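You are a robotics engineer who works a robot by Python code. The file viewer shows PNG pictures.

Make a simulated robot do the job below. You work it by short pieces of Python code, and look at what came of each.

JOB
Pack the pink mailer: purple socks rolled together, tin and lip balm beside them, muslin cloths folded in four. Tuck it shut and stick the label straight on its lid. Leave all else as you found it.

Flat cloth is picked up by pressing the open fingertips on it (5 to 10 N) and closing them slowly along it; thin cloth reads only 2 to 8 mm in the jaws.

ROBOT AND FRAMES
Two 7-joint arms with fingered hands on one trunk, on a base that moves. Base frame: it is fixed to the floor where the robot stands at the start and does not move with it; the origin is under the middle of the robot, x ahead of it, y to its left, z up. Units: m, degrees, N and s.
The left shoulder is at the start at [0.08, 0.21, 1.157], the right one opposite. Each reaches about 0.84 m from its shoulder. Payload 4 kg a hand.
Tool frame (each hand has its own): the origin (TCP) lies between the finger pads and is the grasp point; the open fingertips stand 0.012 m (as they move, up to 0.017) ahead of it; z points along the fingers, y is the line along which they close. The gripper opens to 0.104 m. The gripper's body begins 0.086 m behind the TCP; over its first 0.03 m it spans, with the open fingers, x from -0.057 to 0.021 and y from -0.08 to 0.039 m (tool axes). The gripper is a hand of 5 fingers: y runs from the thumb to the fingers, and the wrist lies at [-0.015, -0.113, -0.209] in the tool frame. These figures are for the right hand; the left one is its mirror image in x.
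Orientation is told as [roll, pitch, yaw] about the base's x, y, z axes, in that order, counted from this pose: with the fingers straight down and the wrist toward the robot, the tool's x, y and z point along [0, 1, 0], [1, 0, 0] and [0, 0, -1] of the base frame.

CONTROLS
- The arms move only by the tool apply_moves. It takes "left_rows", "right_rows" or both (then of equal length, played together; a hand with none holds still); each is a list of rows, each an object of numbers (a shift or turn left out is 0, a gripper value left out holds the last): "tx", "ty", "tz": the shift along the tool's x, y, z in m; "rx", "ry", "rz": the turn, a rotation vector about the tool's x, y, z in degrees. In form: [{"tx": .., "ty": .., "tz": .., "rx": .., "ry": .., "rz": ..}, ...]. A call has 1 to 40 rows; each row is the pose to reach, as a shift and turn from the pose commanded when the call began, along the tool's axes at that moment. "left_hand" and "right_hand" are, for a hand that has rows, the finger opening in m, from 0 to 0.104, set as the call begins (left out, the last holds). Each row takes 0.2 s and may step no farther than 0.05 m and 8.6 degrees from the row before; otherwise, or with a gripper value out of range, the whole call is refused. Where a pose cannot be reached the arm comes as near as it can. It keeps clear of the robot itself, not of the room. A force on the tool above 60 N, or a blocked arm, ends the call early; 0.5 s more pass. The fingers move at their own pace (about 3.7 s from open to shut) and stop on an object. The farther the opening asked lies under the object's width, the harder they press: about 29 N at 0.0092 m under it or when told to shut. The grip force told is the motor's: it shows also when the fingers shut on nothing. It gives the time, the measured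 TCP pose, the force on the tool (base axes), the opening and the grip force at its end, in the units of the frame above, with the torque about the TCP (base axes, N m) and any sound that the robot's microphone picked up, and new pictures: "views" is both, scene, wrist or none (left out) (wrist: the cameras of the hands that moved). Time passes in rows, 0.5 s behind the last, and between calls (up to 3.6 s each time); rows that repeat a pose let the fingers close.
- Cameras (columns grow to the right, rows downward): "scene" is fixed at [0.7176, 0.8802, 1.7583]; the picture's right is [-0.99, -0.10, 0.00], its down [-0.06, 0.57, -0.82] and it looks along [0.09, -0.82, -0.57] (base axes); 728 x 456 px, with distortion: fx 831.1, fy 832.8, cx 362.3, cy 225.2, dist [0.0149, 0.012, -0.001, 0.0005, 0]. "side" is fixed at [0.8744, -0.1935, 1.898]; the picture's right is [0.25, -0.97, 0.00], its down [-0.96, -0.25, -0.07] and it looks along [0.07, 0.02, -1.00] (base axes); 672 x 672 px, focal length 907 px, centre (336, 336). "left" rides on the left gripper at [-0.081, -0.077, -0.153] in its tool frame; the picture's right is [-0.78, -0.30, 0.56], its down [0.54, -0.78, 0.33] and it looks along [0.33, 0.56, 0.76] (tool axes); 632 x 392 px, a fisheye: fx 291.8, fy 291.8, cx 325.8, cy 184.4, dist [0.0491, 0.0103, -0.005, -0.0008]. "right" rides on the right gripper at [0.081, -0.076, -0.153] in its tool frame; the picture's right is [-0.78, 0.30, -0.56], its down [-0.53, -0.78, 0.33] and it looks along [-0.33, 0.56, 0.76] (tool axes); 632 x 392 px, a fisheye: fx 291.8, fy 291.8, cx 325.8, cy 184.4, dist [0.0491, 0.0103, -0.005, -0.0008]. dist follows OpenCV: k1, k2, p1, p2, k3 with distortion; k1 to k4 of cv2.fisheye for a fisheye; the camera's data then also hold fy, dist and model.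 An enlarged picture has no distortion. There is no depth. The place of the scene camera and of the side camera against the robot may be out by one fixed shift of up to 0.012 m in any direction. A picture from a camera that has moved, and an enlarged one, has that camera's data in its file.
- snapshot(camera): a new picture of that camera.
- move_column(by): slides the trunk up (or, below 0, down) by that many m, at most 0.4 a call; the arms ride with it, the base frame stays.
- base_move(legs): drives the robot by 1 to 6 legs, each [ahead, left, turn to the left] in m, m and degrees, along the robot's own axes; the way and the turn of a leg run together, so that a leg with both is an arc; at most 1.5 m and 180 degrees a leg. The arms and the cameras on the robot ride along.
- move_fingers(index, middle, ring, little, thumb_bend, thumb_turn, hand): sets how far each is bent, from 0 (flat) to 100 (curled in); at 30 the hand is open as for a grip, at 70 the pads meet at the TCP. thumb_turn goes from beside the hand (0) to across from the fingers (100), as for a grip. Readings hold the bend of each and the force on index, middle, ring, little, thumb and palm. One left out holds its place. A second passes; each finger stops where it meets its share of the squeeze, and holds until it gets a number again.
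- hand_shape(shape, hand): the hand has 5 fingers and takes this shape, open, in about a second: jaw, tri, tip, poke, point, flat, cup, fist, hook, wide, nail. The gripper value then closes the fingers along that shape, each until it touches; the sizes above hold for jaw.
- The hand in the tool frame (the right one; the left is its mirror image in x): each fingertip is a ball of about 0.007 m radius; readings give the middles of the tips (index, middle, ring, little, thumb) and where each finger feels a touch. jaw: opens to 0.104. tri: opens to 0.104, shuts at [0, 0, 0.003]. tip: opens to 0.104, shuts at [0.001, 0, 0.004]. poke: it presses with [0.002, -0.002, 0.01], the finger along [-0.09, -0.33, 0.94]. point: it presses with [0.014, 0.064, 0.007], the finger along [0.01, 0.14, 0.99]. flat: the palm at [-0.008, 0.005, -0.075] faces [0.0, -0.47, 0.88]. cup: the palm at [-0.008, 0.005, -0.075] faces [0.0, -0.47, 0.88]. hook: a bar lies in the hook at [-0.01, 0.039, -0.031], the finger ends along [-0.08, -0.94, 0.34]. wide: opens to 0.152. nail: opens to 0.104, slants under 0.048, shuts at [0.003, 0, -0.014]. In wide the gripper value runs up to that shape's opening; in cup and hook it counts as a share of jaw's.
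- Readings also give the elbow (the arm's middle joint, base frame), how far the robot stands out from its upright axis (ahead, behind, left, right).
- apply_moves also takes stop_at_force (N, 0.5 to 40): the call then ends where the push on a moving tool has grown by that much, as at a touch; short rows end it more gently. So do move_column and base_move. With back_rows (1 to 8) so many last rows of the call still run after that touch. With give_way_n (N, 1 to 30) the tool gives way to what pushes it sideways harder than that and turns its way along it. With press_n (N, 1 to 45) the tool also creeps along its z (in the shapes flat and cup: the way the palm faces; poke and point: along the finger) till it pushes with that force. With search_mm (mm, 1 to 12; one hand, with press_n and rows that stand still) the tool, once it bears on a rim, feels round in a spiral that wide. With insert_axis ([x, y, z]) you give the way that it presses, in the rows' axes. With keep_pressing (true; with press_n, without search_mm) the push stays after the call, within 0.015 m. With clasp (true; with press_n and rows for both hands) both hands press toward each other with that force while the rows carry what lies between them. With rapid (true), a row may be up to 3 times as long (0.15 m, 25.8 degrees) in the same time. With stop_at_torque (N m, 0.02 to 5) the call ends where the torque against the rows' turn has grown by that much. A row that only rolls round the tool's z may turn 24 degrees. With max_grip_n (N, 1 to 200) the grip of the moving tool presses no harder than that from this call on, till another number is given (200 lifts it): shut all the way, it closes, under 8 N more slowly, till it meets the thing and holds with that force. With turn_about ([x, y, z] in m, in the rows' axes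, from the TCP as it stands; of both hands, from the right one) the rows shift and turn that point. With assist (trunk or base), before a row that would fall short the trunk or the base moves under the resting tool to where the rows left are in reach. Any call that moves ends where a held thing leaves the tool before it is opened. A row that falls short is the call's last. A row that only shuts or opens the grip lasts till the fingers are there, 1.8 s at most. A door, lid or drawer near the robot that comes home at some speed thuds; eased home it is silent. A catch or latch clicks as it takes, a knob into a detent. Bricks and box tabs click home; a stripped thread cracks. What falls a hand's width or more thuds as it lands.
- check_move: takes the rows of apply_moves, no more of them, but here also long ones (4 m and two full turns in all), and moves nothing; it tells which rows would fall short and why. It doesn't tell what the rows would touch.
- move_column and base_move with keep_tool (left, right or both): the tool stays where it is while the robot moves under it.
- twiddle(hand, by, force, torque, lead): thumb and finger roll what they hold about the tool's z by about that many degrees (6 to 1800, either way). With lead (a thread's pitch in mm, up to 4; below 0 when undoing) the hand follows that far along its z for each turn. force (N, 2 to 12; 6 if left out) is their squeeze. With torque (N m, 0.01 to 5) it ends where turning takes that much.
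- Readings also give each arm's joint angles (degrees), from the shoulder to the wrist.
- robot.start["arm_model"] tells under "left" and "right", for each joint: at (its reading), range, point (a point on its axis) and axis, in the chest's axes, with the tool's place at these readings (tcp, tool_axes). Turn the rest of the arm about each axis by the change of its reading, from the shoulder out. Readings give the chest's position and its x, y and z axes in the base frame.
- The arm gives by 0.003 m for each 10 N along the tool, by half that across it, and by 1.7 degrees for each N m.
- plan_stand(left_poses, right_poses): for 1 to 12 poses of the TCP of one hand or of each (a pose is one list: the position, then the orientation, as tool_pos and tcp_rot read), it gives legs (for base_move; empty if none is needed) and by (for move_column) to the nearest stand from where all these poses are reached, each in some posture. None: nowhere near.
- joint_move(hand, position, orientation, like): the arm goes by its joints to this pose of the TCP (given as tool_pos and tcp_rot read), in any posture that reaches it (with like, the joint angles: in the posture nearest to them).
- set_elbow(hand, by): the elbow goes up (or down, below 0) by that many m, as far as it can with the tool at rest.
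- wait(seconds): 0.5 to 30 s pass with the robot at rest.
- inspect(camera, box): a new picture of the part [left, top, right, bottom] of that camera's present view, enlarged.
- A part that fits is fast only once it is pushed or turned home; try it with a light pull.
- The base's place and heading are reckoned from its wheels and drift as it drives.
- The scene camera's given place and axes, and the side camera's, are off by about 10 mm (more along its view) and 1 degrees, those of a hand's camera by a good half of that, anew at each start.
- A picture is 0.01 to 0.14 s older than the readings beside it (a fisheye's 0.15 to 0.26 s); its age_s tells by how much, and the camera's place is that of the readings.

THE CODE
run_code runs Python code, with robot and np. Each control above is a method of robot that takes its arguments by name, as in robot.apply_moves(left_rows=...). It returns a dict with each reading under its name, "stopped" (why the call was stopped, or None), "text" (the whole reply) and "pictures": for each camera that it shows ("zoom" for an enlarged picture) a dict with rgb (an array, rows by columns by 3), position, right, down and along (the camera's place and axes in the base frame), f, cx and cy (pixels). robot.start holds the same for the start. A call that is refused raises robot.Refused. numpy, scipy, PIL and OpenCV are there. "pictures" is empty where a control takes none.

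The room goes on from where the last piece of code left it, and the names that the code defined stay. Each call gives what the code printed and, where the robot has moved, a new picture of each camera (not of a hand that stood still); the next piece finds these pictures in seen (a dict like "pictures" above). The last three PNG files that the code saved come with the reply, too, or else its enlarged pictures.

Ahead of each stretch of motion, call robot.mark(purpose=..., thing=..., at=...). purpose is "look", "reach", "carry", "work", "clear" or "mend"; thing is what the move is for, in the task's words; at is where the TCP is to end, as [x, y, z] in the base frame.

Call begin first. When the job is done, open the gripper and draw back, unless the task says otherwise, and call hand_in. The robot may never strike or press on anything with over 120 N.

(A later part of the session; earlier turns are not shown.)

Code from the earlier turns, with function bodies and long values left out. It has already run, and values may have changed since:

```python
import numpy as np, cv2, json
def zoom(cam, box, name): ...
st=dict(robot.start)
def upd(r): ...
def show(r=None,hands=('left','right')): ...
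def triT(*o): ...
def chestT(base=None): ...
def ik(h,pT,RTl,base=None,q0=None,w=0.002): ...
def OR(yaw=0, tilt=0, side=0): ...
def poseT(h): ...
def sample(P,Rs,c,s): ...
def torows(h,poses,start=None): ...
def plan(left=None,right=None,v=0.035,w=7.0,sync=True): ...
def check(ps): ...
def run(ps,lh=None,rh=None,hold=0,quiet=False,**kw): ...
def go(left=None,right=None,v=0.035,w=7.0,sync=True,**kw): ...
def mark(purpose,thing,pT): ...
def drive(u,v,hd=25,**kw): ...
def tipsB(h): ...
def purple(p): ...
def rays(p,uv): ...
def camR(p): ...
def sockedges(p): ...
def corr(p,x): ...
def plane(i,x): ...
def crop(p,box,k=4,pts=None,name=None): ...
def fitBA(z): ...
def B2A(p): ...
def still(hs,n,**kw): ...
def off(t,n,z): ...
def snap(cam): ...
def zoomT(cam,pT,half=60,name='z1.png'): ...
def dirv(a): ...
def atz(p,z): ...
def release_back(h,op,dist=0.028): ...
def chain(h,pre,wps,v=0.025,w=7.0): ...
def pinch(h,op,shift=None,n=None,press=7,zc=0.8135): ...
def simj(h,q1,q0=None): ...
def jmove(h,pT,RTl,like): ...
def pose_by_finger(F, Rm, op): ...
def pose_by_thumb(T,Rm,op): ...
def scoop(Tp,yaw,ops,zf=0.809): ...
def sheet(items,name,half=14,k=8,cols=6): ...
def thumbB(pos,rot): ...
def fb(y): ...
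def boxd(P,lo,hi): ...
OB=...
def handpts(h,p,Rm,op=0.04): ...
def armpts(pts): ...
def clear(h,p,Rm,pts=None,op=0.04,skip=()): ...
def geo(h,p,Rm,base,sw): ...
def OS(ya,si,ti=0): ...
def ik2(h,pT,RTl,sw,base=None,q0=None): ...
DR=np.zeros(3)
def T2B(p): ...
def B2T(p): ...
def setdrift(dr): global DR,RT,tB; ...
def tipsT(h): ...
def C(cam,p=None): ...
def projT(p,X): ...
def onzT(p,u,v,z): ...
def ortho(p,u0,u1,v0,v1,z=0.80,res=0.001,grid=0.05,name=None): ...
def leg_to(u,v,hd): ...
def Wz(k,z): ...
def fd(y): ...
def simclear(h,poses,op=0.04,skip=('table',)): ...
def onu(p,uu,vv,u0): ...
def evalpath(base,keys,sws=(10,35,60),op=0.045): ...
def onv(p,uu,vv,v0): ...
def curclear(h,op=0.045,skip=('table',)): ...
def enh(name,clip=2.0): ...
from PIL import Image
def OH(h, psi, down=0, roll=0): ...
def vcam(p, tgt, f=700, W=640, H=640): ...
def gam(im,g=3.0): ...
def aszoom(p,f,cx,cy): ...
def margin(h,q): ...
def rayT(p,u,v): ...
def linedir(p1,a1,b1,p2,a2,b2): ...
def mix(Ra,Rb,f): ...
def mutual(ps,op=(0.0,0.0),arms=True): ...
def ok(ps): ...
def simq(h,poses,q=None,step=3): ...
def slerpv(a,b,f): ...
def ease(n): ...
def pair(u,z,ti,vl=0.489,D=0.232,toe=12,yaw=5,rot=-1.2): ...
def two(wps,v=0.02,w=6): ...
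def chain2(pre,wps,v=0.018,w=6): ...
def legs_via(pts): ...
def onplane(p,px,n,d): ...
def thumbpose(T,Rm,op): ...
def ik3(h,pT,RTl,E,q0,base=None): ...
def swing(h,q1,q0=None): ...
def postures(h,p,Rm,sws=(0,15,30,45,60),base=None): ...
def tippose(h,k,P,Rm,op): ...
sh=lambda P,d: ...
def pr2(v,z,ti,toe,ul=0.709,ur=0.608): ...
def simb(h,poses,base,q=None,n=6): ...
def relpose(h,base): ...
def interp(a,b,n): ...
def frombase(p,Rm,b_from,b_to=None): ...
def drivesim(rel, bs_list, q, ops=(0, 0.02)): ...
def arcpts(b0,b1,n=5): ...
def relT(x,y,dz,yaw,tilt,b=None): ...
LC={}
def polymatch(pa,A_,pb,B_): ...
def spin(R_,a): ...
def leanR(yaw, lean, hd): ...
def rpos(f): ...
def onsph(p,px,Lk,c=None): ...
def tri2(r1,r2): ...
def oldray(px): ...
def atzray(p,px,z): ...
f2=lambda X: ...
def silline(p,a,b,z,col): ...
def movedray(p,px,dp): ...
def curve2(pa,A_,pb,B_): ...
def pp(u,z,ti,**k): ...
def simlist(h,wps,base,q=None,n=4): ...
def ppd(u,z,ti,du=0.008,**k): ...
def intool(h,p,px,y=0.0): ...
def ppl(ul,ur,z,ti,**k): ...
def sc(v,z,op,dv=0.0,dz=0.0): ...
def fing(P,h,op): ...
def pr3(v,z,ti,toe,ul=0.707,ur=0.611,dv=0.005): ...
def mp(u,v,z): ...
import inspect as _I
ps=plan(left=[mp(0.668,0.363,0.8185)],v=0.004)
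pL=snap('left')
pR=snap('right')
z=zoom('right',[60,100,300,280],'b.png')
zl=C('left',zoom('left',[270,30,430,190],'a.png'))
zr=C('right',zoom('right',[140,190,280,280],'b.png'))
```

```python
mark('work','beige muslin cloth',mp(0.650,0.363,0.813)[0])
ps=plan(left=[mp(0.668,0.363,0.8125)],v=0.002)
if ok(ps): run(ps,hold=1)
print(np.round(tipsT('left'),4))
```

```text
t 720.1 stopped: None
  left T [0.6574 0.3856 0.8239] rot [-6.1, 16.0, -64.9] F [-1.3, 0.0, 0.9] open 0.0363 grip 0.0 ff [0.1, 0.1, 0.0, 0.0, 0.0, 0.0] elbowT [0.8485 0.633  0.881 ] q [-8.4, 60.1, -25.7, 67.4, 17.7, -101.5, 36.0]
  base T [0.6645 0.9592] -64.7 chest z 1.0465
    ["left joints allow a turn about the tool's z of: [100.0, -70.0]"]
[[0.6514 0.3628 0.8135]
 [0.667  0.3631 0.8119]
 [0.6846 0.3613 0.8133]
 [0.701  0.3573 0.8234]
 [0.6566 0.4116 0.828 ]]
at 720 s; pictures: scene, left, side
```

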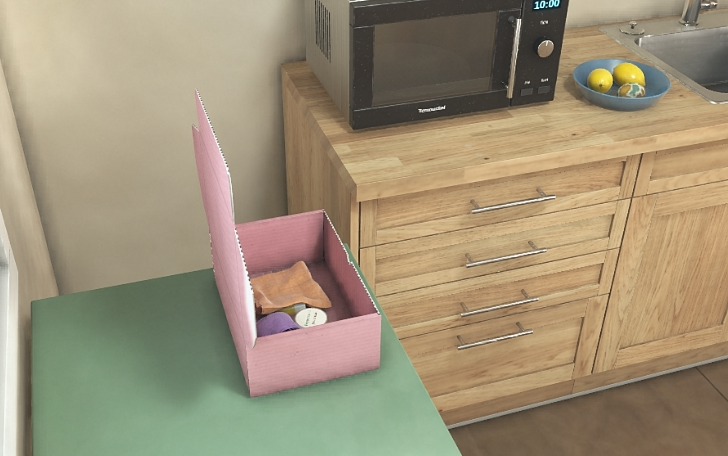

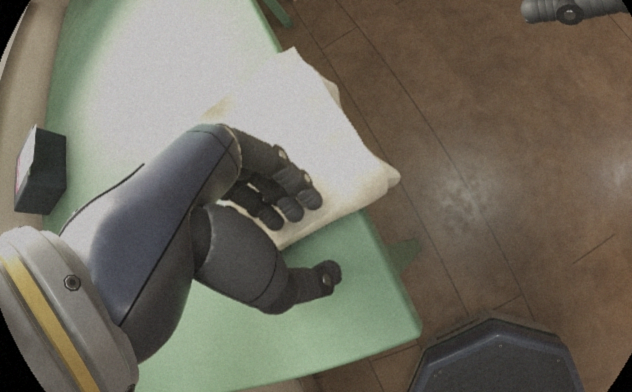

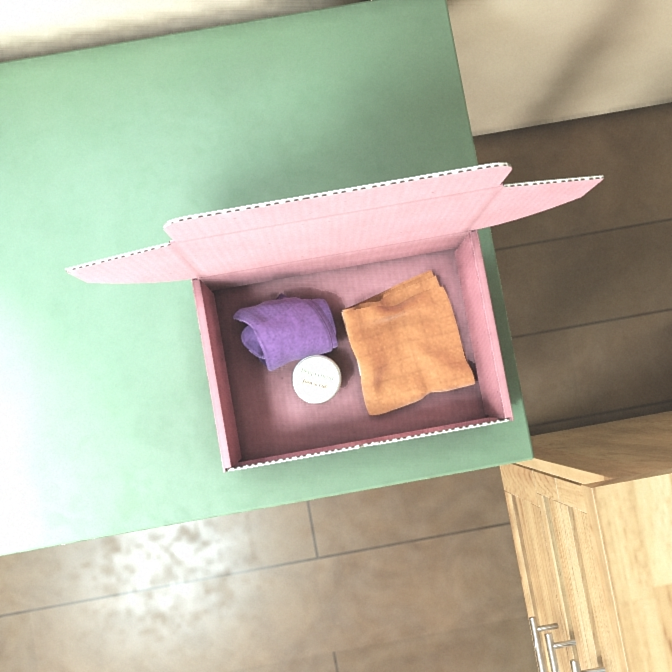

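```python
ps=plan(left=[mp(0.668,0.363,0.809)],v=0.002)
ps={'left':chain('left',ps['left'],[mp(0.650,0.363,0.809)],v=0.004)}
print(len(ps['left']))
if ok(ps): run(ps,hold=1)
print(np.round(tipsT('left'),4))
pL=snap('left'); pR=snap('right')
zl=C('left',zoom('left',[200,20,440,260],'a.png'))
zr=C('right',zoom('right',[80,110,280,310],'b.png')); Image.fromarray(gam(zr['rgb'],2.0)).save('b.png')
ortho(pL,0.55,0.80,0.17,0.47,z=0.815,res=0.0004,grid=0.02,name='c.png')
```

```text
8
t 722.6 stopped: None
  left T [0.64   0.3855 0.8212] rot [-6.1, 15.9, -64.9] F [-0.8, 0.8, 1.4] open 0.0364 grip 0.0 ff [0.0, 0.1, 0.2, 0.0, 0.0, 0.0] elbowT [0.8392 0.6319 0.885 ] q [-10.6, 60.8, -25.9, 65.2, 17.2, -100.3, 37.5]
  base T [0.6645 0.9592] -64.7 chest z 1.0465
    ["left joints allow a turn about the tool's z of: [100.0, -70.0]"]
[[0.634  0.3627 0.8109]
 [0.6496 0.363  0.8092]
 [0.6672 0.3611 0.8106]
 [0.6836 0.3572 0.8207]
 [0.6392 0.4115 0.8252]]
at 723 s; pictures: scene, left, side, a.png, b.png, c.png
```

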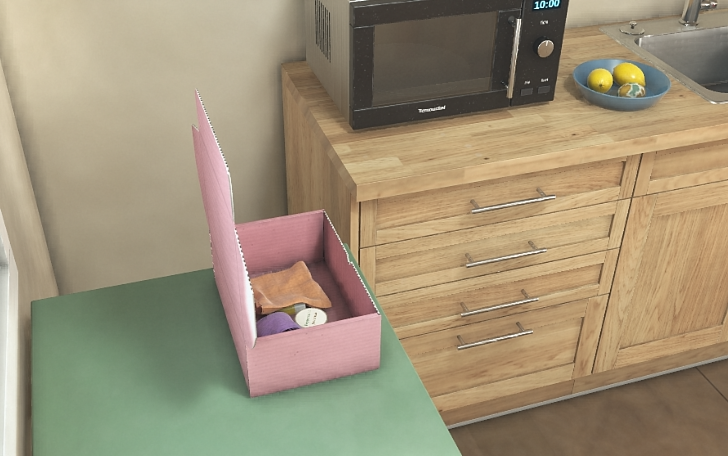

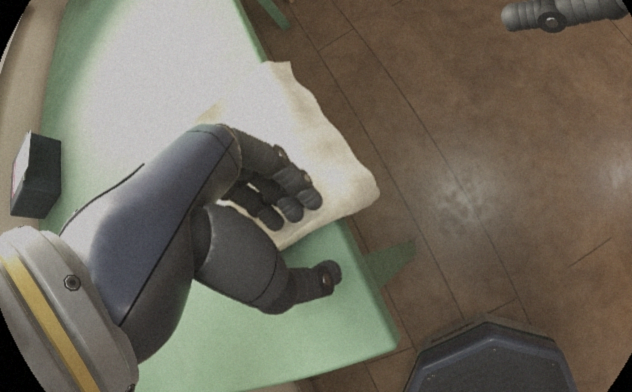

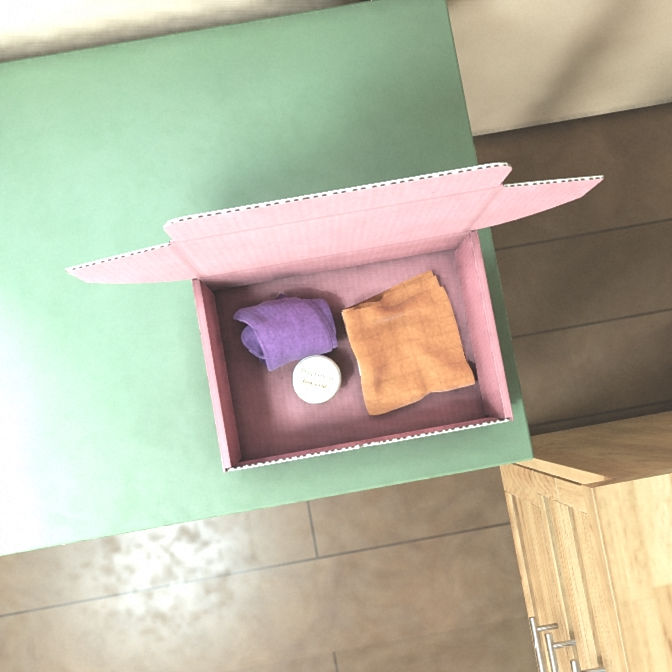

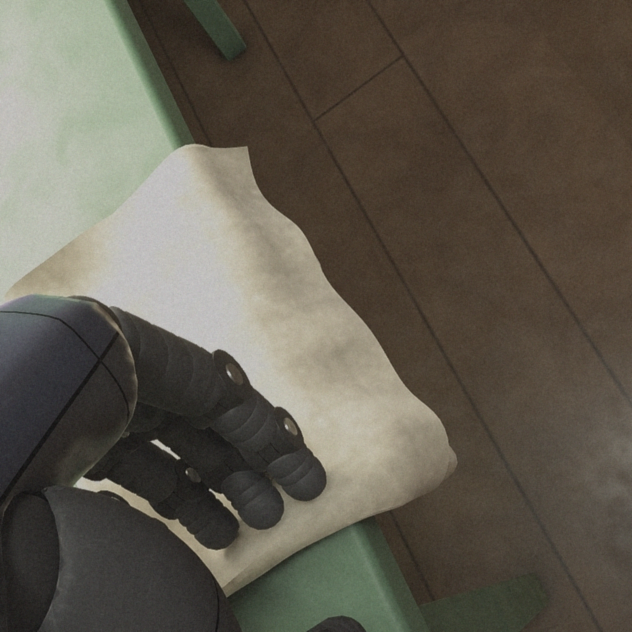

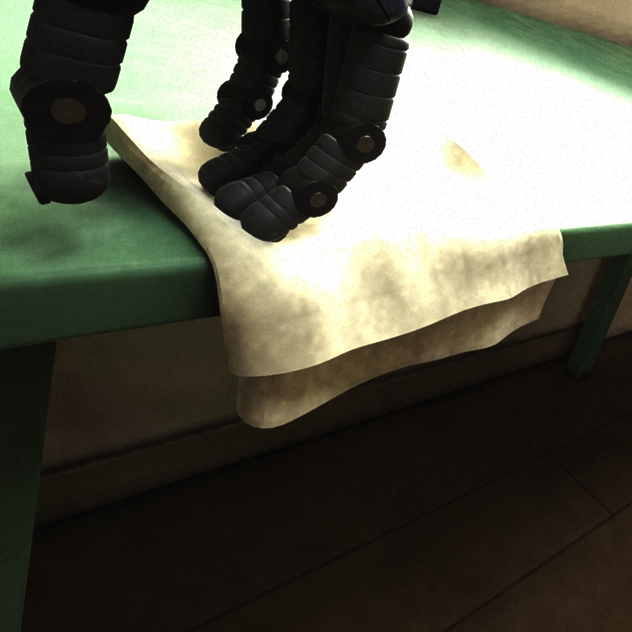

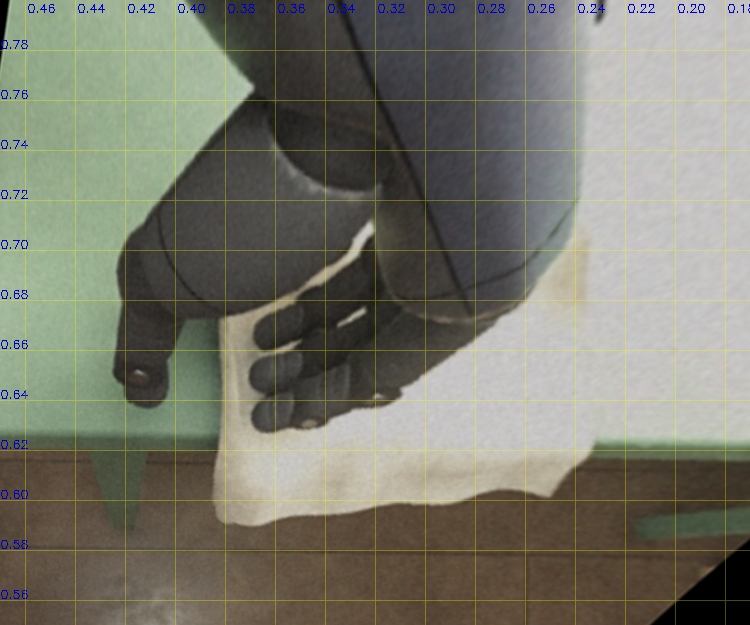

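```python
print('corner',triT((zl,247,147),(zr,568,274)))
curve2(zl,[(262,195),(300,230),(330,285),(370,328),(400,380),(435,415)],zr,[(568,274),(540,283),(510,298),(470,308),(420,327),(370,345),(330,361),(300,371),(260,376),(236,374)])
# L1 hem at the fold
for px,u in [((236,374),0.605),((260,427),0.60),((370,378),0.602),((495,345),0.603),((540,318),0.61)]:
    print(px, onplane(zr,*px,np.array([u,0,0]),np.array([1,0,0])) if 'onplane' in globals() else '')
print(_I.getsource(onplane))
print(OB)
```

```text
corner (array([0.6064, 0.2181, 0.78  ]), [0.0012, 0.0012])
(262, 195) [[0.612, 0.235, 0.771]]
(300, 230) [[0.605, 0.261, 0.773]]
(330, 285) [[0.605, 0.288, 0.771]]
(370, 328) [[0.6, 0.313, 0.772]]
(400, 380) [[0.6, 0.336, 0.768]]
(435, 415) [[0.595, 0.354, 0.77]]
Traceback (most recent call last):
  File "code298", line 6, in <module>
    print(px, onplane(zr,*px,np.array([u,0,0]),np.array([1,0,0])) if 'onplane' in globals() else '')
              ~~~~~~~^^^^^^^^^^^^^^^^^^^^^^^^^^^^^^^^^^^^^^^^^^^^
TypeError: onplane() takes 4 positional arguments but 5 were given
at 723 s; pictures: none, as the robot has not moved
```

```python
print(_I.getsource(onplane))
def onU(p,x,y,u):
    o,d=rayT(p,x,y); return o+d*(u-o[0])/d[0]
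for px,u in [((236,374),0.605),((260,427),0.60),((370,378),0.604),((495,345),0.605),((540,318),0.612)]:
    print(px,onU(zr,*px,u).round(3))
for px in [(5,345),(215,316),(600,258)]: print('table underside',onU(zr,*px,0.622).round(3))
for px in [(5,278),(205,254),(600,228)]: print('table edge',onzT(zr,*px,0.80).round(3))
print(OB)
print(st['left_joint angles'],st['right_joint angles'], st['robot x, y, heading'], DR)
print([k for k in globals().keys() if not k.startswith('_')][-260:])
```

```text
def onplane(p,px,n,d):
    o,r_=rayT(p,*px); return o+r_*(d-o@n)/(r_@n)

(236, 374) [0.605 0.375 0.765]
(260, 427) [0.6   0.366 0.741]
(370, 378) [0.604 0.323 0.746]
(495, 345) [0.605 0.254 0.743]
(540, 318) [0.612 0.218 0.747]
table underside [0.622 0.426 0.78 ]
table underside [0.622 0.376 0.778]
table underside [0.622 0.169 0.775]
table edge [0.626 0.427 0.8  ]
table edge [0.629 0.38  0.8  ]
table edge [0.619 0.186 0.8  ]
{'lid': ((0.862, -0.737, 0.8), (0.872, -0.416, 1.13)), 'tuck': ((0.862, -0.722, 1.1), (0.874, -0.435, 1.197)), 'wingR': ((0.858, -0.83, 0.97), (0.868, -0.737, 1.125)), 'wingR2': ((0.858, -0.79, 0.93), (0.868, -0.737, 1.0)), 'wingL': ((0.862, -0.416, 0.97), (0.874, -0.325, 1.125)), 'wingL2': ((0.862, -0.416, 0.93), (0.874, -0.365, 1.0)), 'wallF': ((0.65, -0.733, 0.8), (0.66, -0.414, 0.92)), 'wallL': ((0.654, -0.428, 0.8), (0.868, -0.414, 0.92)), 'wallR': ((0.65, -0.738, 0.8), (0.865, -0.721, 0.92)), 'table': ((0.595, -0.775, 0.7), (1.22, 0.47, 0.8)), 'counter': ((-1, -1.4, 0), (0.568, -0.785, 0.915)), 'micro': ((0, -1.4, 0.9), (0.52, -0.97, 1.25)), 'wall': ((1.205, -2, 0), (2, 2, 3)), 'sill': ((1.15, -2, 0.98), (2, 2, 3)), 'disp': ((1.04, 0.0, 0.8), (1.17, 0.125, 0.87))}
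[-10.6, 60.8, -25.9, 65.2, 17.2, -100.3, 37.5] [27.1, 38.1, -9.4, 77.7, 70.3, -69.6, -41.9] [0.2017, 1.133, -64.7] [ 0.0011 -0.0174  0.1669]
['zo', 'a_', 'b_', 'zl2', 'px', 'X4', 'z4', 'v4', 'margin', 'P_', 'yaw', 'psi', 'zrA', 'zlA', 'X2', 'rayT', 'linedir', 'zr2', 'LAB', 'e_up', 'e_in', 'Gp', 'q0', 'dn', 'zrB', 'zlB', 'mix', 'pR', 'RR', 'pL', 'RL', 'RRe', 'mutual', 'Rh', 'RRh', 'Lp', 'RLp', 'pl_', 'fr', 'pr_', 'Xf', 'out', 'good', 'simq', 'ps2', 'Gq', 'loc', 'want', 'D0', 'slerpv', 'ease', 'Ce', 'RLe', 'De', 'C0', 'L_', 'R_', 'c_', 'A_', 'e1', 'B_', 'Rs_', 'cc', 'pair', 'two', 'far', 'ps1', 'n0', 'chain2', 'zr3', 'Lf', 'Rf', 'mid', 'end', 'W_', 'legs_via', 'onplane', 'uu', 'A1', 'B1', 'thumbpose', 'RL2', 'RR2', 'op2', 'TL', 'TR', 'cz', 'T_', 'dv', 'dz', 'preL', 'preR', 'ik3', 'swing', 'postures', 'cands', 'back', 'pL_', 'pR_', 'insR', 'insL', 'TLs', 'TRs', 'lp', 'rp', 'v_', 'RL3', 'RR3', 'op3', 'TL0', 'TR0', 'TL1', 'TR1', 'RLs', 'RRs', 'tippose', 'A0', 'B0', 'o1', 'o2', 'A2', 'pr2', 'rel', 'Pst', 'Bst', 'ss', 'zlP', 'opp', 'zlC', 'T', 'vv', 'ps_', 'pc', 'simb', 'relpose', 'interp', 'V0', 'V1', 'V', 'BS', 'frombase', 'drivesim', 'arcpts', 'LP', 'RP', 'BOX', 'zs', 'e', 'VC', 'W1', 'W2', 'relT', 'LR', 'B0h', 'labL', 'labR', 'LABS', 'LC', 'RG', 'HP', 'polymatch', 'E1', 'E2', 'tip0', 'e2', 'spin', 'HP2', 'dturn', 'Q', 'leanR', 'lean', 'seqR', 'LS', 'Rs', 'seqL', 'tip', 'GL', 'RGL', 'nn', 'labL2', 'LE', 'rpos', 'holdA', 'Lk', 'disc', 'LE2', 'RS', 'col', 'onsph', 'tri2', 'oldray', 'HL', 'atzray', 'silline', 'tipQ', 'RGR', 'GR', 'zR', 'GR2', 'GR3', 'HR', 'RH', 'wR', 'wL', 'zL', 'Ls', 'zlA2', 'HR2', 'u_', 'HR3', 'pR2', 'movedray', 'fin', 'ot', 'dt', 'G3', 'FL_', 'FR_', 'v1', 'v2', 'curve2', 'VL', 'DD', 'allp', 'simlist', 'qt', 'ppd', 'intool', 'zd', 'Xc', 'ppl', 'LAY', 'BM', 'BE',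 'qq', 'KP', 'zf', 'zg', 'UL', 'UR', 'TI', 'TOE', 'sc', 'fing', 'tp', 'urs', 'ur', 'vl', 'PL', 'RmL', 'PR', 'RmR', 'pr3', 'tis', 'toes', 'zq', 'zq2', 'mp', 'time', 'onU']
at 723 s; pictures: none, as the robot has not moved
```

```python
c,A=chestT(); Bn=(c[0],c[1],np.degrees(np.arctan2(A[1,0],A[0,0])),c[2]); print(Bn)
```

```text
(np.float64(0.6661577738028963), np.float64(0.9589953788053005), np.float64(-90.00356206810584), np.float64(1.0465))
at 723 s; pictures: none, as the robot has not moved
```

```python
Rsc=OR(0,74,-4); vm=0.305
SC=[thumbpose((0.57,vm,0.732),Rsc,0.104),thumbpose((0.63,vm,0.732),Rsc,0.104),thumbpose((0.628,vm,0.763),Rsc,0.104),thumbpose((0.608,vm,0.78),Rsc,0.07),thumbpose((0.60,vm,0.797),Rsc,0.01),
    (np.array([0.605,vm,0.822]),OR(0,66,-4)),(np.array([0.625,vm,0.852]),OR(0,52,-3)),(np.array([0.648,vm,0.878]),OR(0,38,-2)),(np.array([0.66,vm,0.905]),OR(0,27)),(np.array([0.67,vm,0.95]),OR(0,12))]
for B in [(0.03,0.0,0,1.0465),(0.06,0.05,0,1.0465),(0.08,0.10,0,1.0465),(0.10,0.0,0,1.0465),(0.10,0.20,-15,1.0465),(0.15,0.1,-10,1.0465)]:
    pre=(np.array([0.53,vm,0.93]),OR(0,50,-4))
    a=relpose('left',B); a2=(a[0]+[0,0,0.05],a[1]); seq=interp(a,a2,2)+interp(a2,pre,8)+interp(pre,SC[0],5)
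    for i in range(len(SC)-1): seq+=interp(SC[i],SC[i+1],2)
    o=simb('left',seq,B)
    print(B); print('  pre',o[9]); print('  s0',o[14]); print('  s1',o[16]); print('  close',o[22]); print('  end',o[-1], 'max q6',max(x[0][5] for x in o),'err',max(x[1] for x in o))
```

```text
(0.03, 0.0, 0, 1.0465)
  pre ([45, 10, -13, 126, 44, -57, -24], np.float64(0.0), 21, (0.528, 'disp', 0), [0.13, 0.24, 0.75])
  s0 ([46, -1, -19, 86, 132, -40, -127], np.float64(0.0), 32, (0.475, 'disp', 0), [0.09, 0.2, 0.75])
  s1 ([38, 10, -20, 75, 144, -35, -136], np.float64(0.0), 20, (0.42, 'disp', 0), [0.13, 0.24, 0.75])
  close ([45, 2, -20, 87, 131, -35, -125], np.float64(0.0), 32, (0.459, 'disp', 0), [0.1, 0.21, 0.75])
  end ([26, 62, -17, 81, 23, -91, 0], np.float64(0.0), 24, (0.401, 'disp', 5), [0.34, 0.33, 0.89]) max q6 -26 err 0.0
(0.06, 0.05, 0, 1.0465)
  pre ([41, 1, -17, 136, 34, -55, -20], np.float64(0.0), 11, (0.528, 'disp', 0), [0.12, 0.25, 0.75])
  s0 ([55, -12, -28, 93, 129, -40, -130], np.float64(0.0), 34, (0.475, 'disp', 0), [0.08, 0.2, 0.76])
  s1 ([50, 1, -36, 84, 147, -32, -143], np.float64(0.0), 16, (0.42, 'disp', 0), [0.12, 0.26, 0.75])
  close ([52, -8, -30, 95, 130, -35, -129], np.float64(0.0), 33, (0.459, 'disp', 0), [0.09, 0.22, 0.75])
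  end ([25, 60, -22, 91, 22, -96, 9], np.float64(0.0), 19, (0.401, 'disp', 5), [0.36, 0.37, 0.88]) max q6 -23 err 0.0
(0.08, 0.1, 0, 1.0465)
  pre ([33, -8, -22, 142, 18, -50, -13], np.float64(0.0), 5, (0.528, 'disp', 0), [0.1, 0.29, 0.75])
  s0 ([54, -21, -31, 98, 130, -40, -138], np.float64(0.0), 33, (0.475, 'disp', 0), [0.08, 0.22, 0.77])
  s1 ([58, -7, -47, 89, 147, -31, -149], np.float64(0.0), 16, (0.42, 'disp', 0), [0.12, 0.27, 0.75])
  close ([52, -17, -34, 99, 132, -34, -137], np.float64(0.0), 32, (0.459, 'disp', 0), [0.09, 0.24, 0.76])
  end ([29, 63, -37, 97, 28, -96, 24], np.float64(0.0), 18, (0.401, 'disp', 5), [0.38, 0.45, 0.9]) max q6 -18 err 0.0
(0.1, 0.0, 0, 1.0465)
  pre ([51, 0, -5, 136, 56, -65, -33], np.float64(0.0), 10, (0.528, 'disp', 0), [0.16, 0.2, 0.75])
  s0 ([58, -14, -18, 95, 120, -52, -118], np.float64(0.0), 43, (0.475, 'disp', 0), [0.13, 0.14, 0.76])
  s1 ([55, -3, -25, 87, 129, -42, -125], np.float64(0.0), 34, (0.42, 'disp', 0), [0.15, 0.19, 0.75])
  close ([56, -11, -19, 97, 120, -46, -115], np.float64(0.0), 44, (0.459, 'disp', 0), [0.13, 0.15, 0.76])
  end ([34, 57, -21, 98, 28, -99, 4], np.float64(0.0), 15, (0.401, 'disp', 5), [0.37, 0.35, 0.87]) max q6 -37 err 0.0
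(0.1, 0.2, -15, 1.0465)
  pre ([42, -47, -45, 145, -23, -15, -6], np.float64(0.018), 2, (0.528, 'disp', 0), [0.02, 0.29, 0.85])
  s0 ([28, -32, -16, 105, -9, 37, 1], np.float64(0.0), 34, (0.475, 'disp', 0), [0.06, 0.35, 0.8])
  s1 ([32, -20, -21, 98, -5, 31, -1], np.float64(0.0), 46, (0.42, 'disp', 0), [0.11, 0.36, 0.77])
  close ([28, -29, -18, 107, -8, 31, 0], np.float64(0.0), 37, (0.459, 'disp', 0), [0.07, 0.35, 0.79])
  end ([26, 55, -27, 111, 11, -113, 25], np.float64(0.0), 2, (0.401, 'disp', 5), [0.46, 0.44, 0.86]) max q6 37 err 0.018
(0.15, 0.1, -10, 1.0465)
  pre ([49, -39, 12, 145, 90, -54, -68], np.float64(0.024), 2, (0.528, 'disp', 0), [0.11, 0.16, 0.82])
  s0 ([66, -38, -12, 107, 121, -62, -127], np.float64(0.0), 28, (0.475, 'disp', 0), [0.15, 0.13, 0.82])
  s1 ([69, -29, -23, 102, 121, -51, -128], np.float64(0.0), 37, (0.42, 'disp', 0), [0.17, 0.16, 0.79])
  close ([66, -36, -15, 110, 119, -57, -124], np.float64(0.0), 29, (0.459, 'disp', 0), [0.15, 0.14, 0.82])
  end ([46, 56, -34, 119, 31, -111, 25], np.float64(0.0), 3, (0.401, 'disp', 5), [0.45, 0.44, 0.86]) max q6 -39 err 0.039
at 723 s; pictures: none, as the robot has not moved
```

```python
OB['stack']=((0.59,0.215,0.74),(0.71,0.39,0.822))
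BSC=(0.04,-0.02,0,1.0465); BV=(0.25,0.76,-48,1.0465)
preS=(np.array([0.53,vm,0.93]),OR(0,50,-4))
rel={'left':preS,'right':relpose('right',BSC)}
print(rel['right'][0])
bl=arcpts(Bn,BV,6)+arcpts(BV,BSC,7)[1:]
qL=ik('left',*preS,base=BSC,q0=[45,10,-13,126,44,-57,-24])[0]
drivesim(rel,bl,{'left':qL,'right':st['right_joint angles']},ops=(0.104,0.024))
for b in bl: print(np.round(np.hypot(b[0]-0.67,b[1]-0.41),2),end=' ')
p1=frombase(*preS,BSC); print(p1[0])
p0,R0_=poseT('left')
ps=plan(left=[(p0+[0,0,0.035],R0_),(np.array([0.72,0.42,0.92]),OR(-90,10,-5)),p1],v=0.03,w=7); print(len(ps['left']),ok(ps)); print(simq('left',ps['left'])); print(simclear('left',ps['left'][2:],0.104,()))
```

```text
[ 0.669  -0.2163  0.8624]
[  0.67   0.96 -90.     1.05] [([0.99, 0.47, 0.93], (0.071, 'sill', 44)), ([0.47, 0.33, 0.86], (0.11, 'stack', 0))]
[  0.59   0.95 -83.     1.05] [([0.97, 0.5, 0.93], (0.097, 'table', 4)), ([0.47, 0.3, 0.86], (0.109, 'stack', 0))]
[  0.51   0.93 -76.     1.05] [([0.95, 0.53, 0.93], (0.117, 'table', 4)), ([0.47, 0.27, 0.86], (0.104, 'stack', 0))]
[  0.44   0.9  -69.     1.05] [([0.92, 0.56, 0.93], (0.137, 'table', 4)), ([0.48, 0.24, 0.86], (0.097, 'stack', 0))]
[  0.37   0.86 -62.     1.05] [([0.89, 0.58, 0.93], (0.155, 'table', 4)), ([0.49, 0.21, 0.86], (0.087, 'stack', 0))]
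[  0.31   0.81 -55.     1.05] [([0.85, 0.6, 0.93], (0.169, 'table', 4)), ([0.51, 0.19, 0.86], (0.08, 'stack', 0))]
[  0.25   0.76 -48.     1.05] [([0.82, 0.61, 0.93], (0.18, 'table', 4)), ([0.53, 0.16, 0.86], (0.079, 'stack', 0))]
[  0.18   0.66 -41.14   1.05] [([0.76, 0.59, 0.93], (0.153, 'table', 4)), ([0.53, 0.1, 0.86], (0.079, 'table', 1))]
[  0.12   0.56 -34.29   1.05] [([0.71, 0.55, 0.93], (0.122, 'table', 4)), ([0.53, 0.04, 0.86], (0.073, 'table', 2))]
[  0.08   0.45 -27.43   1.05] [([0.66, 0.51, 0.93], (0.092, 'table', 4)), ([0.55, -0.01, 0.86], (0.065, 'table', 2))]
[  0.05   0.33 -20.57   1.05] [([0.62, 0.47, 0.93], (0.075, 'table', 4)), ([0.57, -0.07, 0.86], (0.054, 'table', 4))]
[  0.03   0.22 -13.71   1.05] [([0.58, 0.42, 0.93], (0.072, 'stack', 4)), ([0.6, -0.12, 0.86], (0.041, 'table', 4))]
[ 0.03  0.1  -6.86  1.05] [([0.55, 0.36, 0.93], (0.085, 'stack', 4)), ([0.63, -0.17, 0.86], (0.039, 'table', 4))]
[ 0.04 -0.02  0.    1.05] [([0.53, 0.3, 0.93], (0.104, 'stack', 4)), ([0.67, -0.22, 0.86], (0.039, 'table', 4))]
0.55 0.54 0.54 0.54 0.54 0.54 0.55 0.55 0.57 0.59 0.63 0.67 0.71 0.76 [0.9912 0.4693 0.9288]
16 True
[[-11, 63, -26, 64, 18, -101, 37], [-4, 58, -28, 88, 12, -106, 37], [8, 48, -31, 111, 7, -102, 30], [23, 33, -28, 124, 9, -88, 17], [39, 18, -21, 129, 25, -70, -4], [51, 11, -13, 125, 50, -59, -28], [51, 11, -13, 125, 50, -59, -28]]
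(0.034, 'stack', 1)
at 723 s; pictures: scene, side
```

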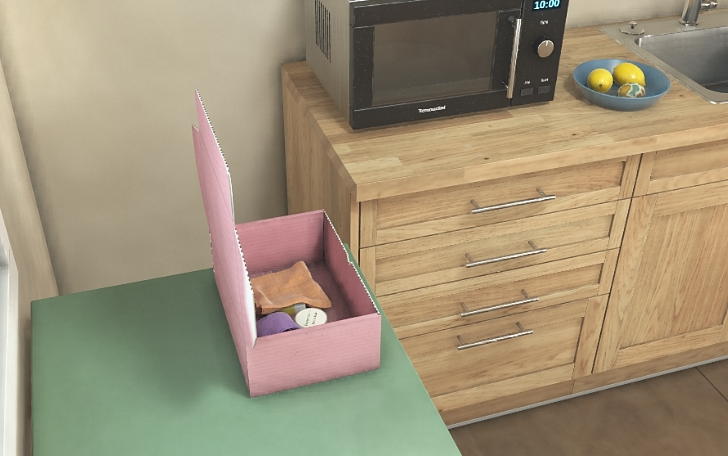

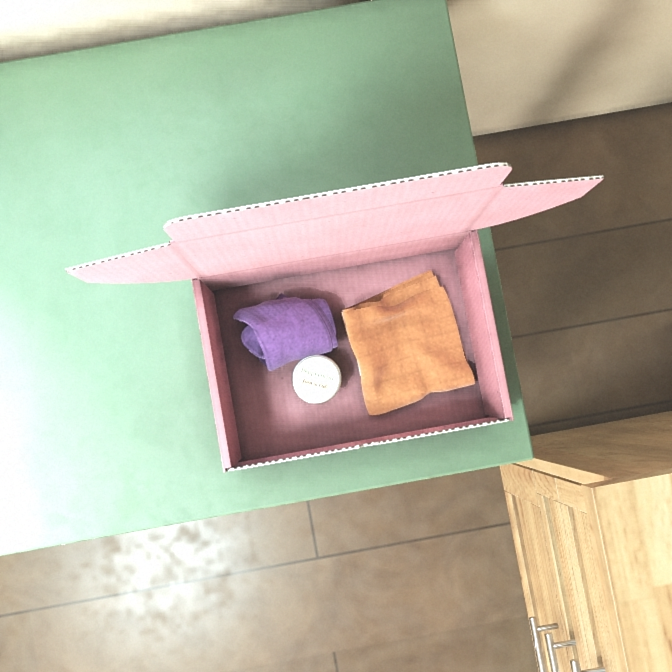

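```python
mark('reach','beige muslin cloth',preS[0])
r=run(ps)
pR=snap('right'); Image.fromarray(gam(pR['rgb'],2.0)).resize((1264,784),Image.LANCZOS).save('b.png')
print(st['left_joint angles'])
```

```text
t 727.3 stopped: None
  left T [0.9912 0.4691 0.9291] rot [-3.7, -49.7, -64.8] F [-0.6, 3.0, -0.4] open 0.0364 grip 0.1 ff [0.0, 0.0, 0.1, 0.0, 0.0, 0.1] elbowT [0.9082 0.8635 0.749 ] q [51.1, 10.6, -13.6, 125.5, 49.3, -59.4, -27.7]
  base T [0.6645 0.9592] -64.7 chest z 1.0471
    ["left joints allow a turn about the tool's z of: [220.0, -100.0]"]
[51.1, 10.6, -13.6, 125.5, 49.3, -59.4, -27.7]
at 727 s; pictures: scene, left, side, b.png
```

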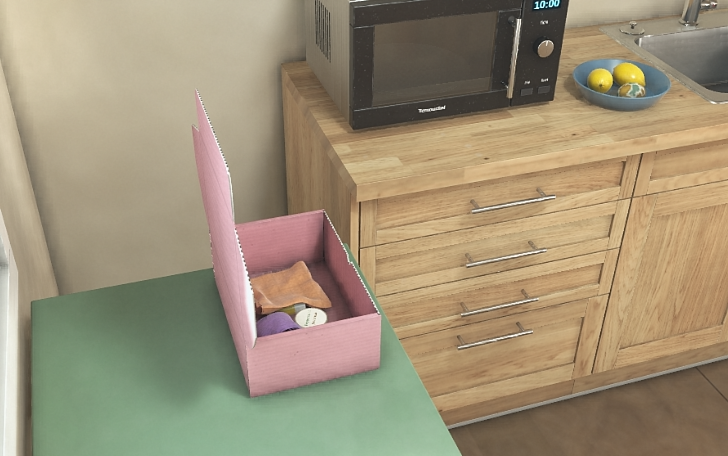

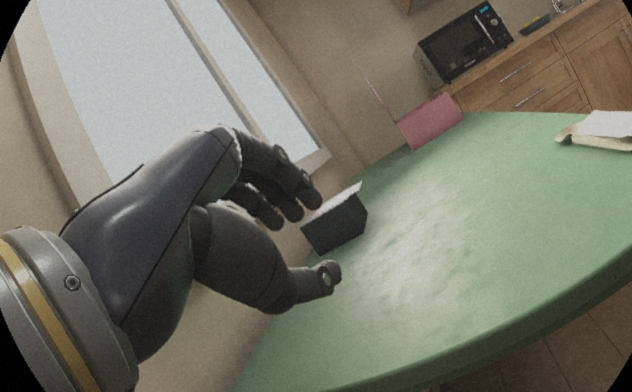

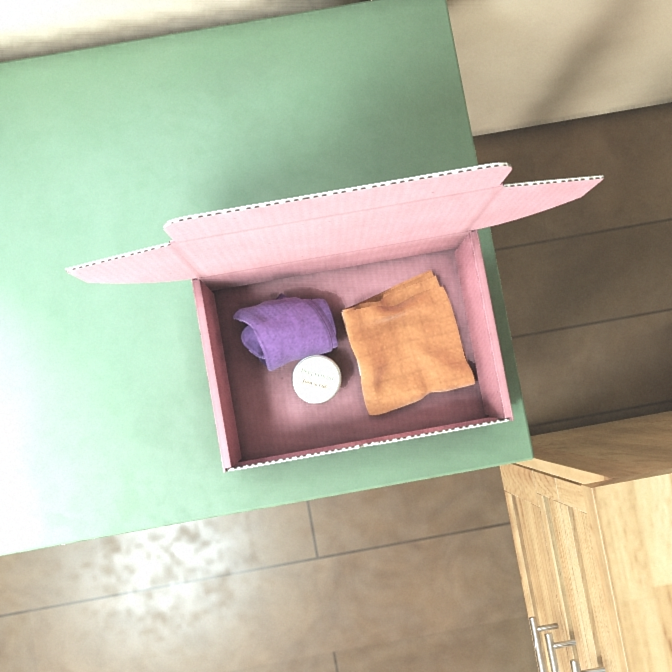

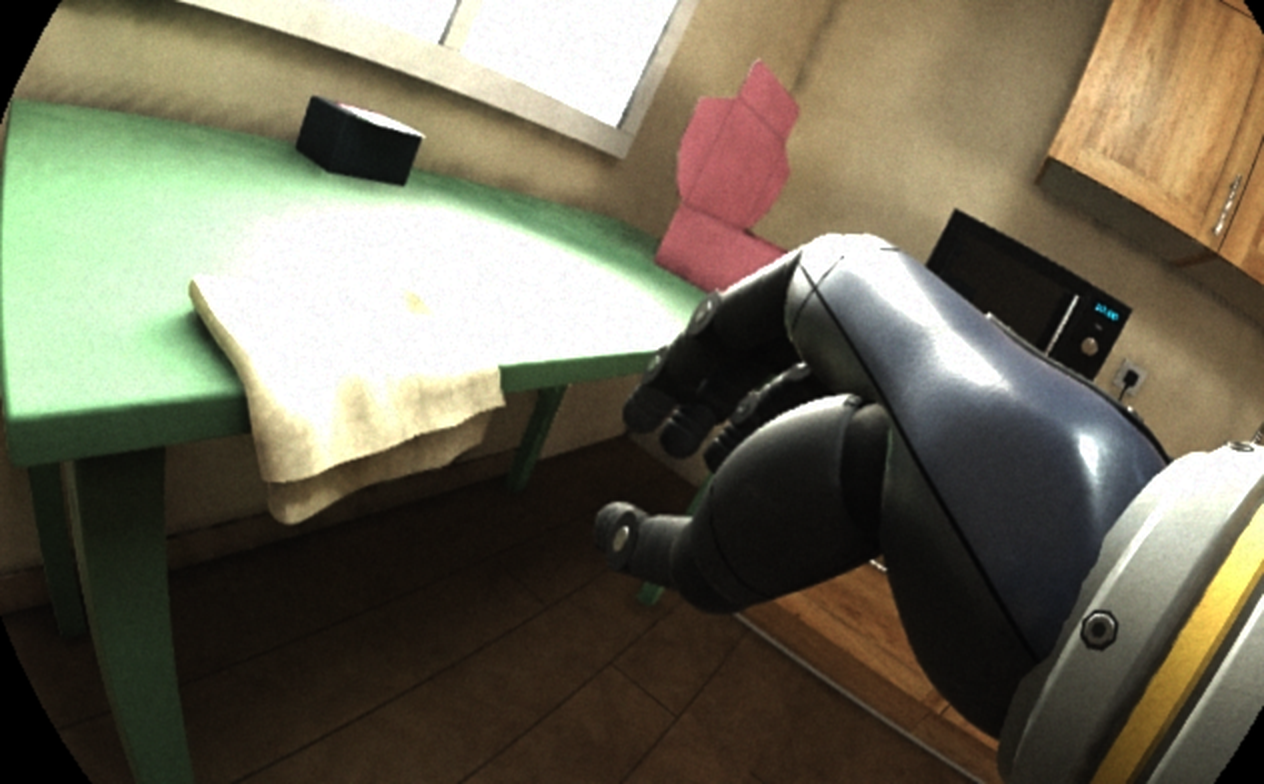

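```python
zdisp=C('left',zoom('left',[285,165,385,265],'a.png'))
zst=C('left',zoom('left',[540,90,632,182],'b.png'))
for k,v_ in LC.items(): print(k,np.round(projT(zdisp,v_),0))
```

```text
NL [[481. 138.]]
NR [[499.  84.]]
FR [[239. 241.]]
FL [[189. 312.]]
barL [[402. 192.]]
barR [[446. 113.]]
baseNL [[512. 403.]]
baseNR [[534. 283.]]
at 727 s; pictures: a.png, b.png
```

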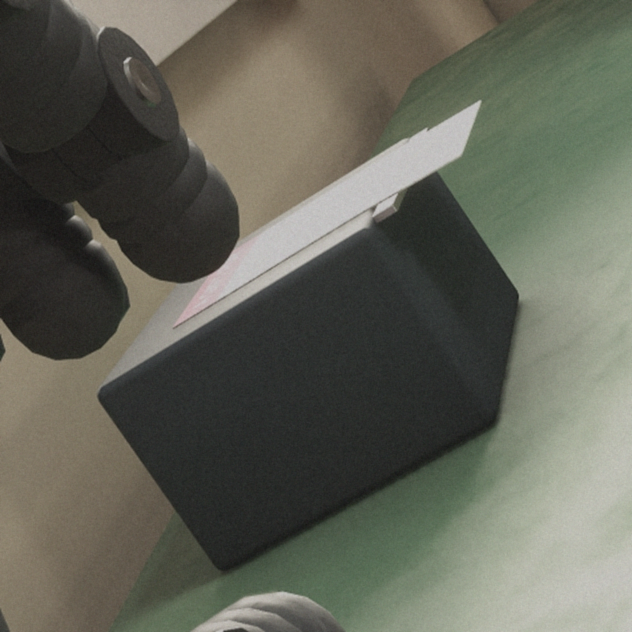

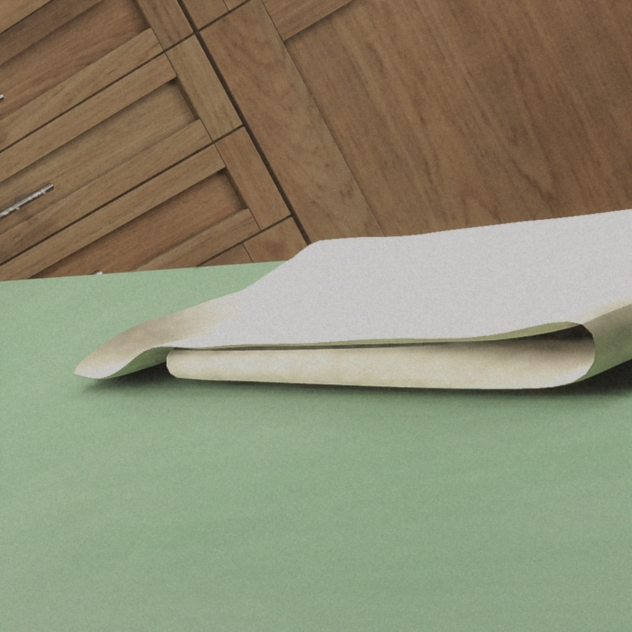

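```python
for nm,px,z in [('top end',(76,373),0.804),('top end low',(95,379),0.802),('bottom end',(168,365),0.806),('bottom end low',(176,377),0.802),('fold low',(550,387),0.803),('fold',(595,350),0.812),('top front end',(315,241),0.812)]:
    print(nm,onzT(zst,*px,z).round(3), onU(zst,*px,0.706).round(3))
labSide=dict(NL=(463,155),NR=(481,100),FL=(174,327))
print(B2T(zdisp['position']))
```

```text
top end [0.71  0.229 0.804] [0.706 0.222 0.801]
top end low [0.71  0.239 0.802] [0.706 0.231 0.799]
bottom end [0.704 0.269 0.806] [0.706 0.272 0.808]
bottom end low [0.705 0.272 0.802] [0.706 0.273 0.802]
fold low [0.701 0.376 0.803] [0.706 0.382 0.807]
fold [0.698 0.384 0.812] [0.706 0.393 0.818]
top front end [0.634 0.244 0.812] [0.706 0.346 0.852]
[0.916  0.6394 0.9687]
at 727 s; pictures: none, as the robot has not moved
```

```python
legs=legs_via([(BV[0],BV[1],25+BV[2]),(BSC[0],BSC[1],25+BSC[2])]); print(np.round(legs,3))
r=upd(robot.base_move(legs=legs)); show(r)
pL=snap('left'); pR=snap('right')
Image.fromarray(pL['rgb']).resize((1264,784),Image.LANCZOS).save('a.png')
Image.fromarray(gam(pR['rgb'],1.6)).resize((1264,784),Image.LANCZOS).save('b.png')
```

```text
[[ 0.038 -0.469 41.867]
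 [ 0.129 -0.822 48.   ]]
t 734.5 stopped: None
  left T [0.5358 0.3013 0.9293] rot [-3.7, -49.7, 24.4] F [-2.5, -0.6, -0.8] open 0.0364 grip 0.0 ff [0.1, 0.0, 0.1, 0.2, 0.0, 0.1] elbowT [0.1405 0.2243 0.749 ] q [51.0, 10.6, -13.6, 125.6, 49.2, -59.3, -27.6]
  right T [ 0.6675 -0.2203  0.86  ] rot [18.0, -38.0, 52.5] F [0.8, -1.1, -0.4] open 0.0237 grip 0.0 ff [0.0, 0.1, 0.0, 0.1, 0.0, 0.0] elbowT [ 0.2645 -0.3091  0.799 ] q [27.1, 38.2, -9.5, 77.5, 70.2, -69.5, -42.1]
  base T [ 0.0424 -0.0139] 24.2 chest z 1.0471
at 734 s; pictures: scene, right, left, side, a.png, b.png
```

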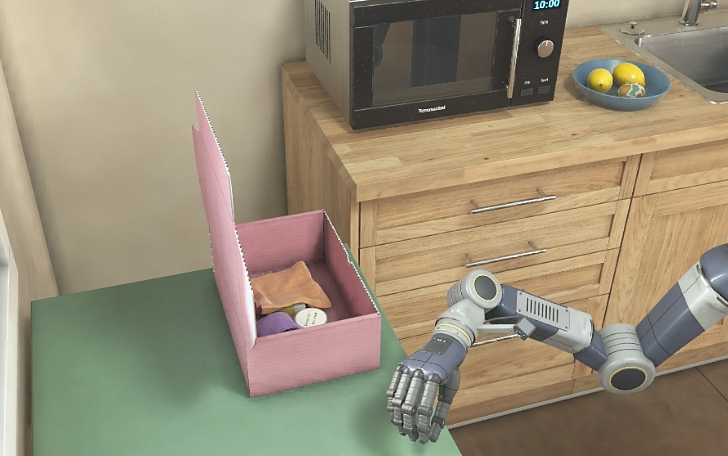

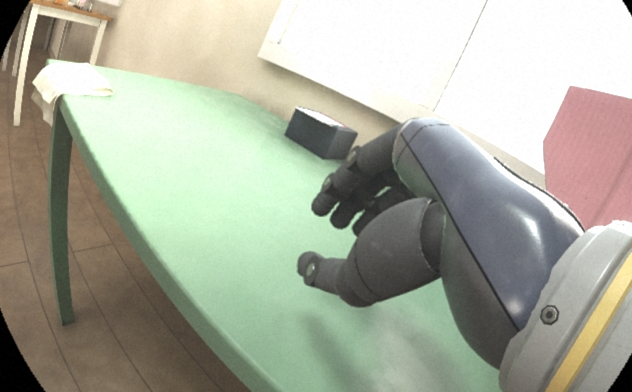

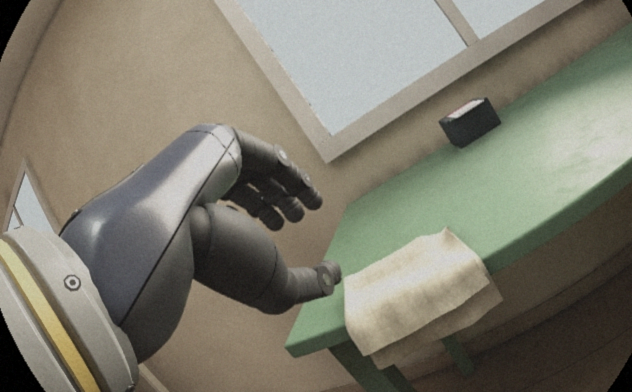

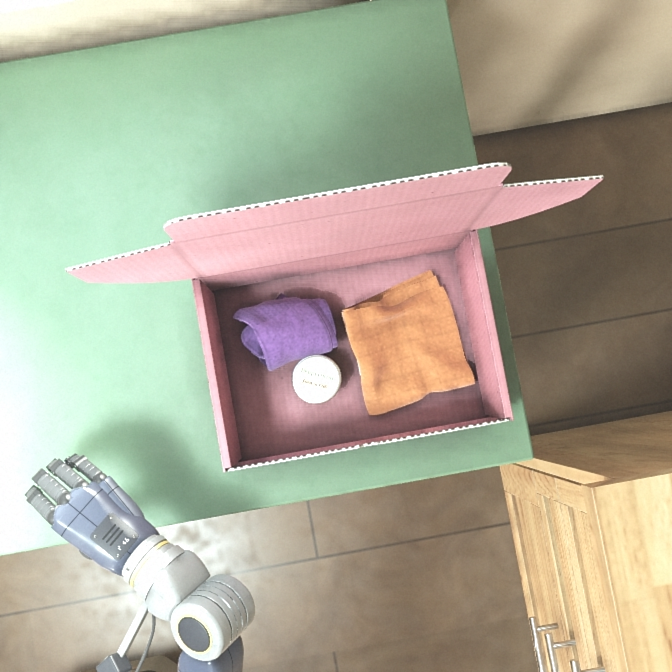

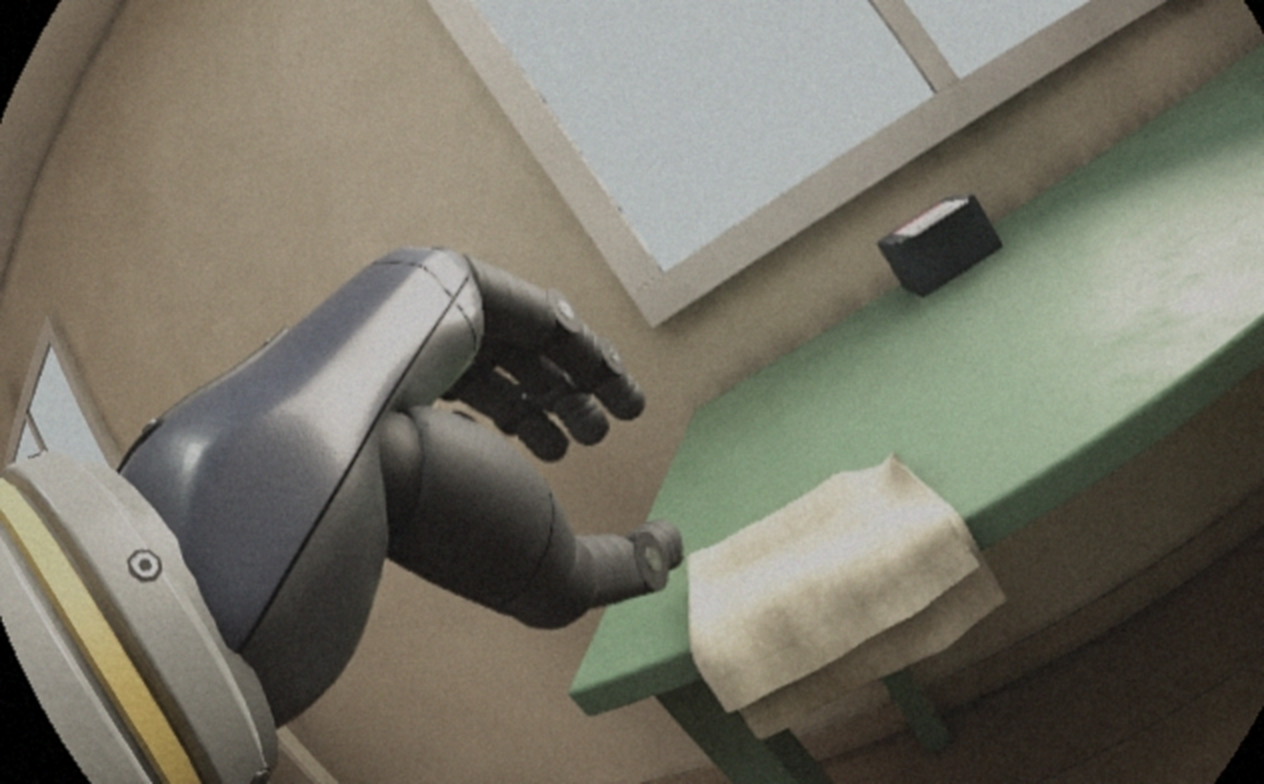

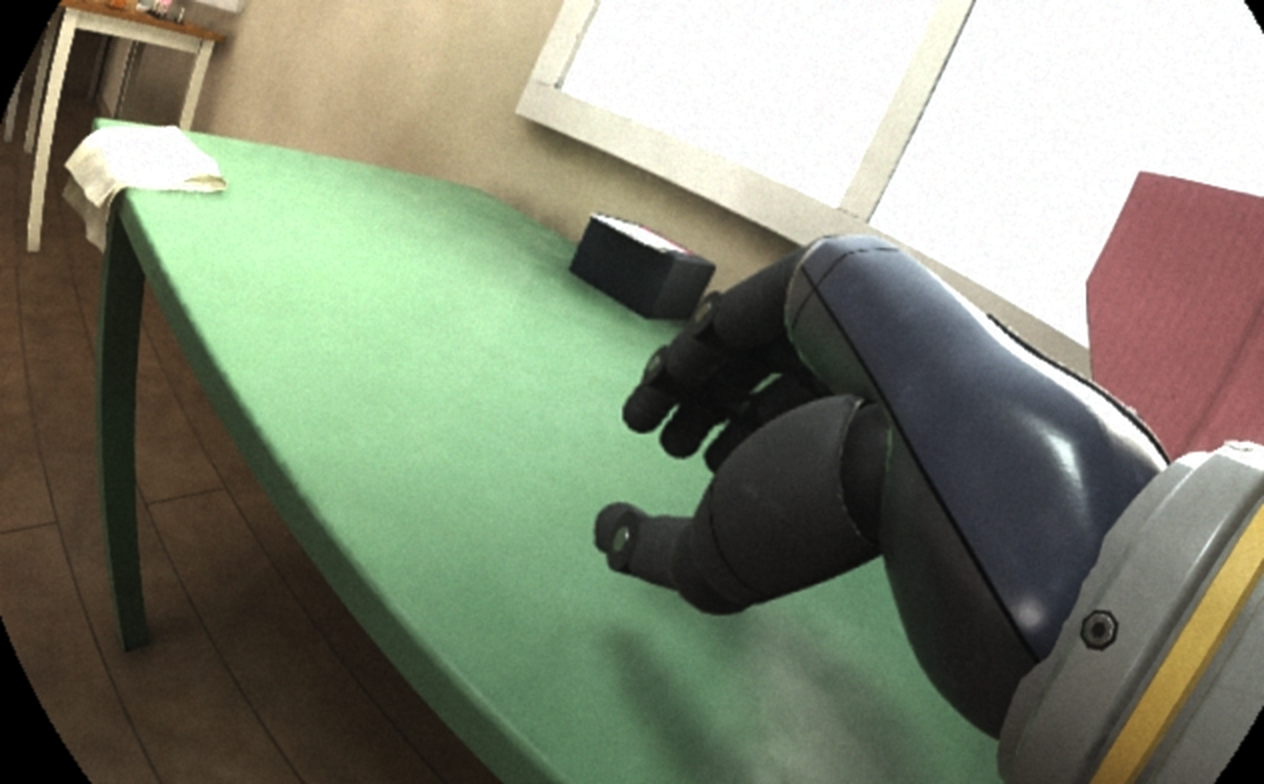

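```python
zl=C('left',zoom('left',[320,200,512,392],'a.png'))
zr=C('right',zoom('right',[20,45,125,150],'b.png')); Image.fromarray(gam(zr['rgb'],1.8)).save('b.png')
ortho(pL,0.55,0.80,0.15,0.50,z=0.80,res=0.0005,grid=0.02,name='c.png')
print(B2T(pL['position']),B2T(pR['position']))
```

```text
[0.3637 0.2281 0.9688] [ 0.5086 -0.2725  0.9453]
at 734 s; pictures: a.png, b.png, c.png
```

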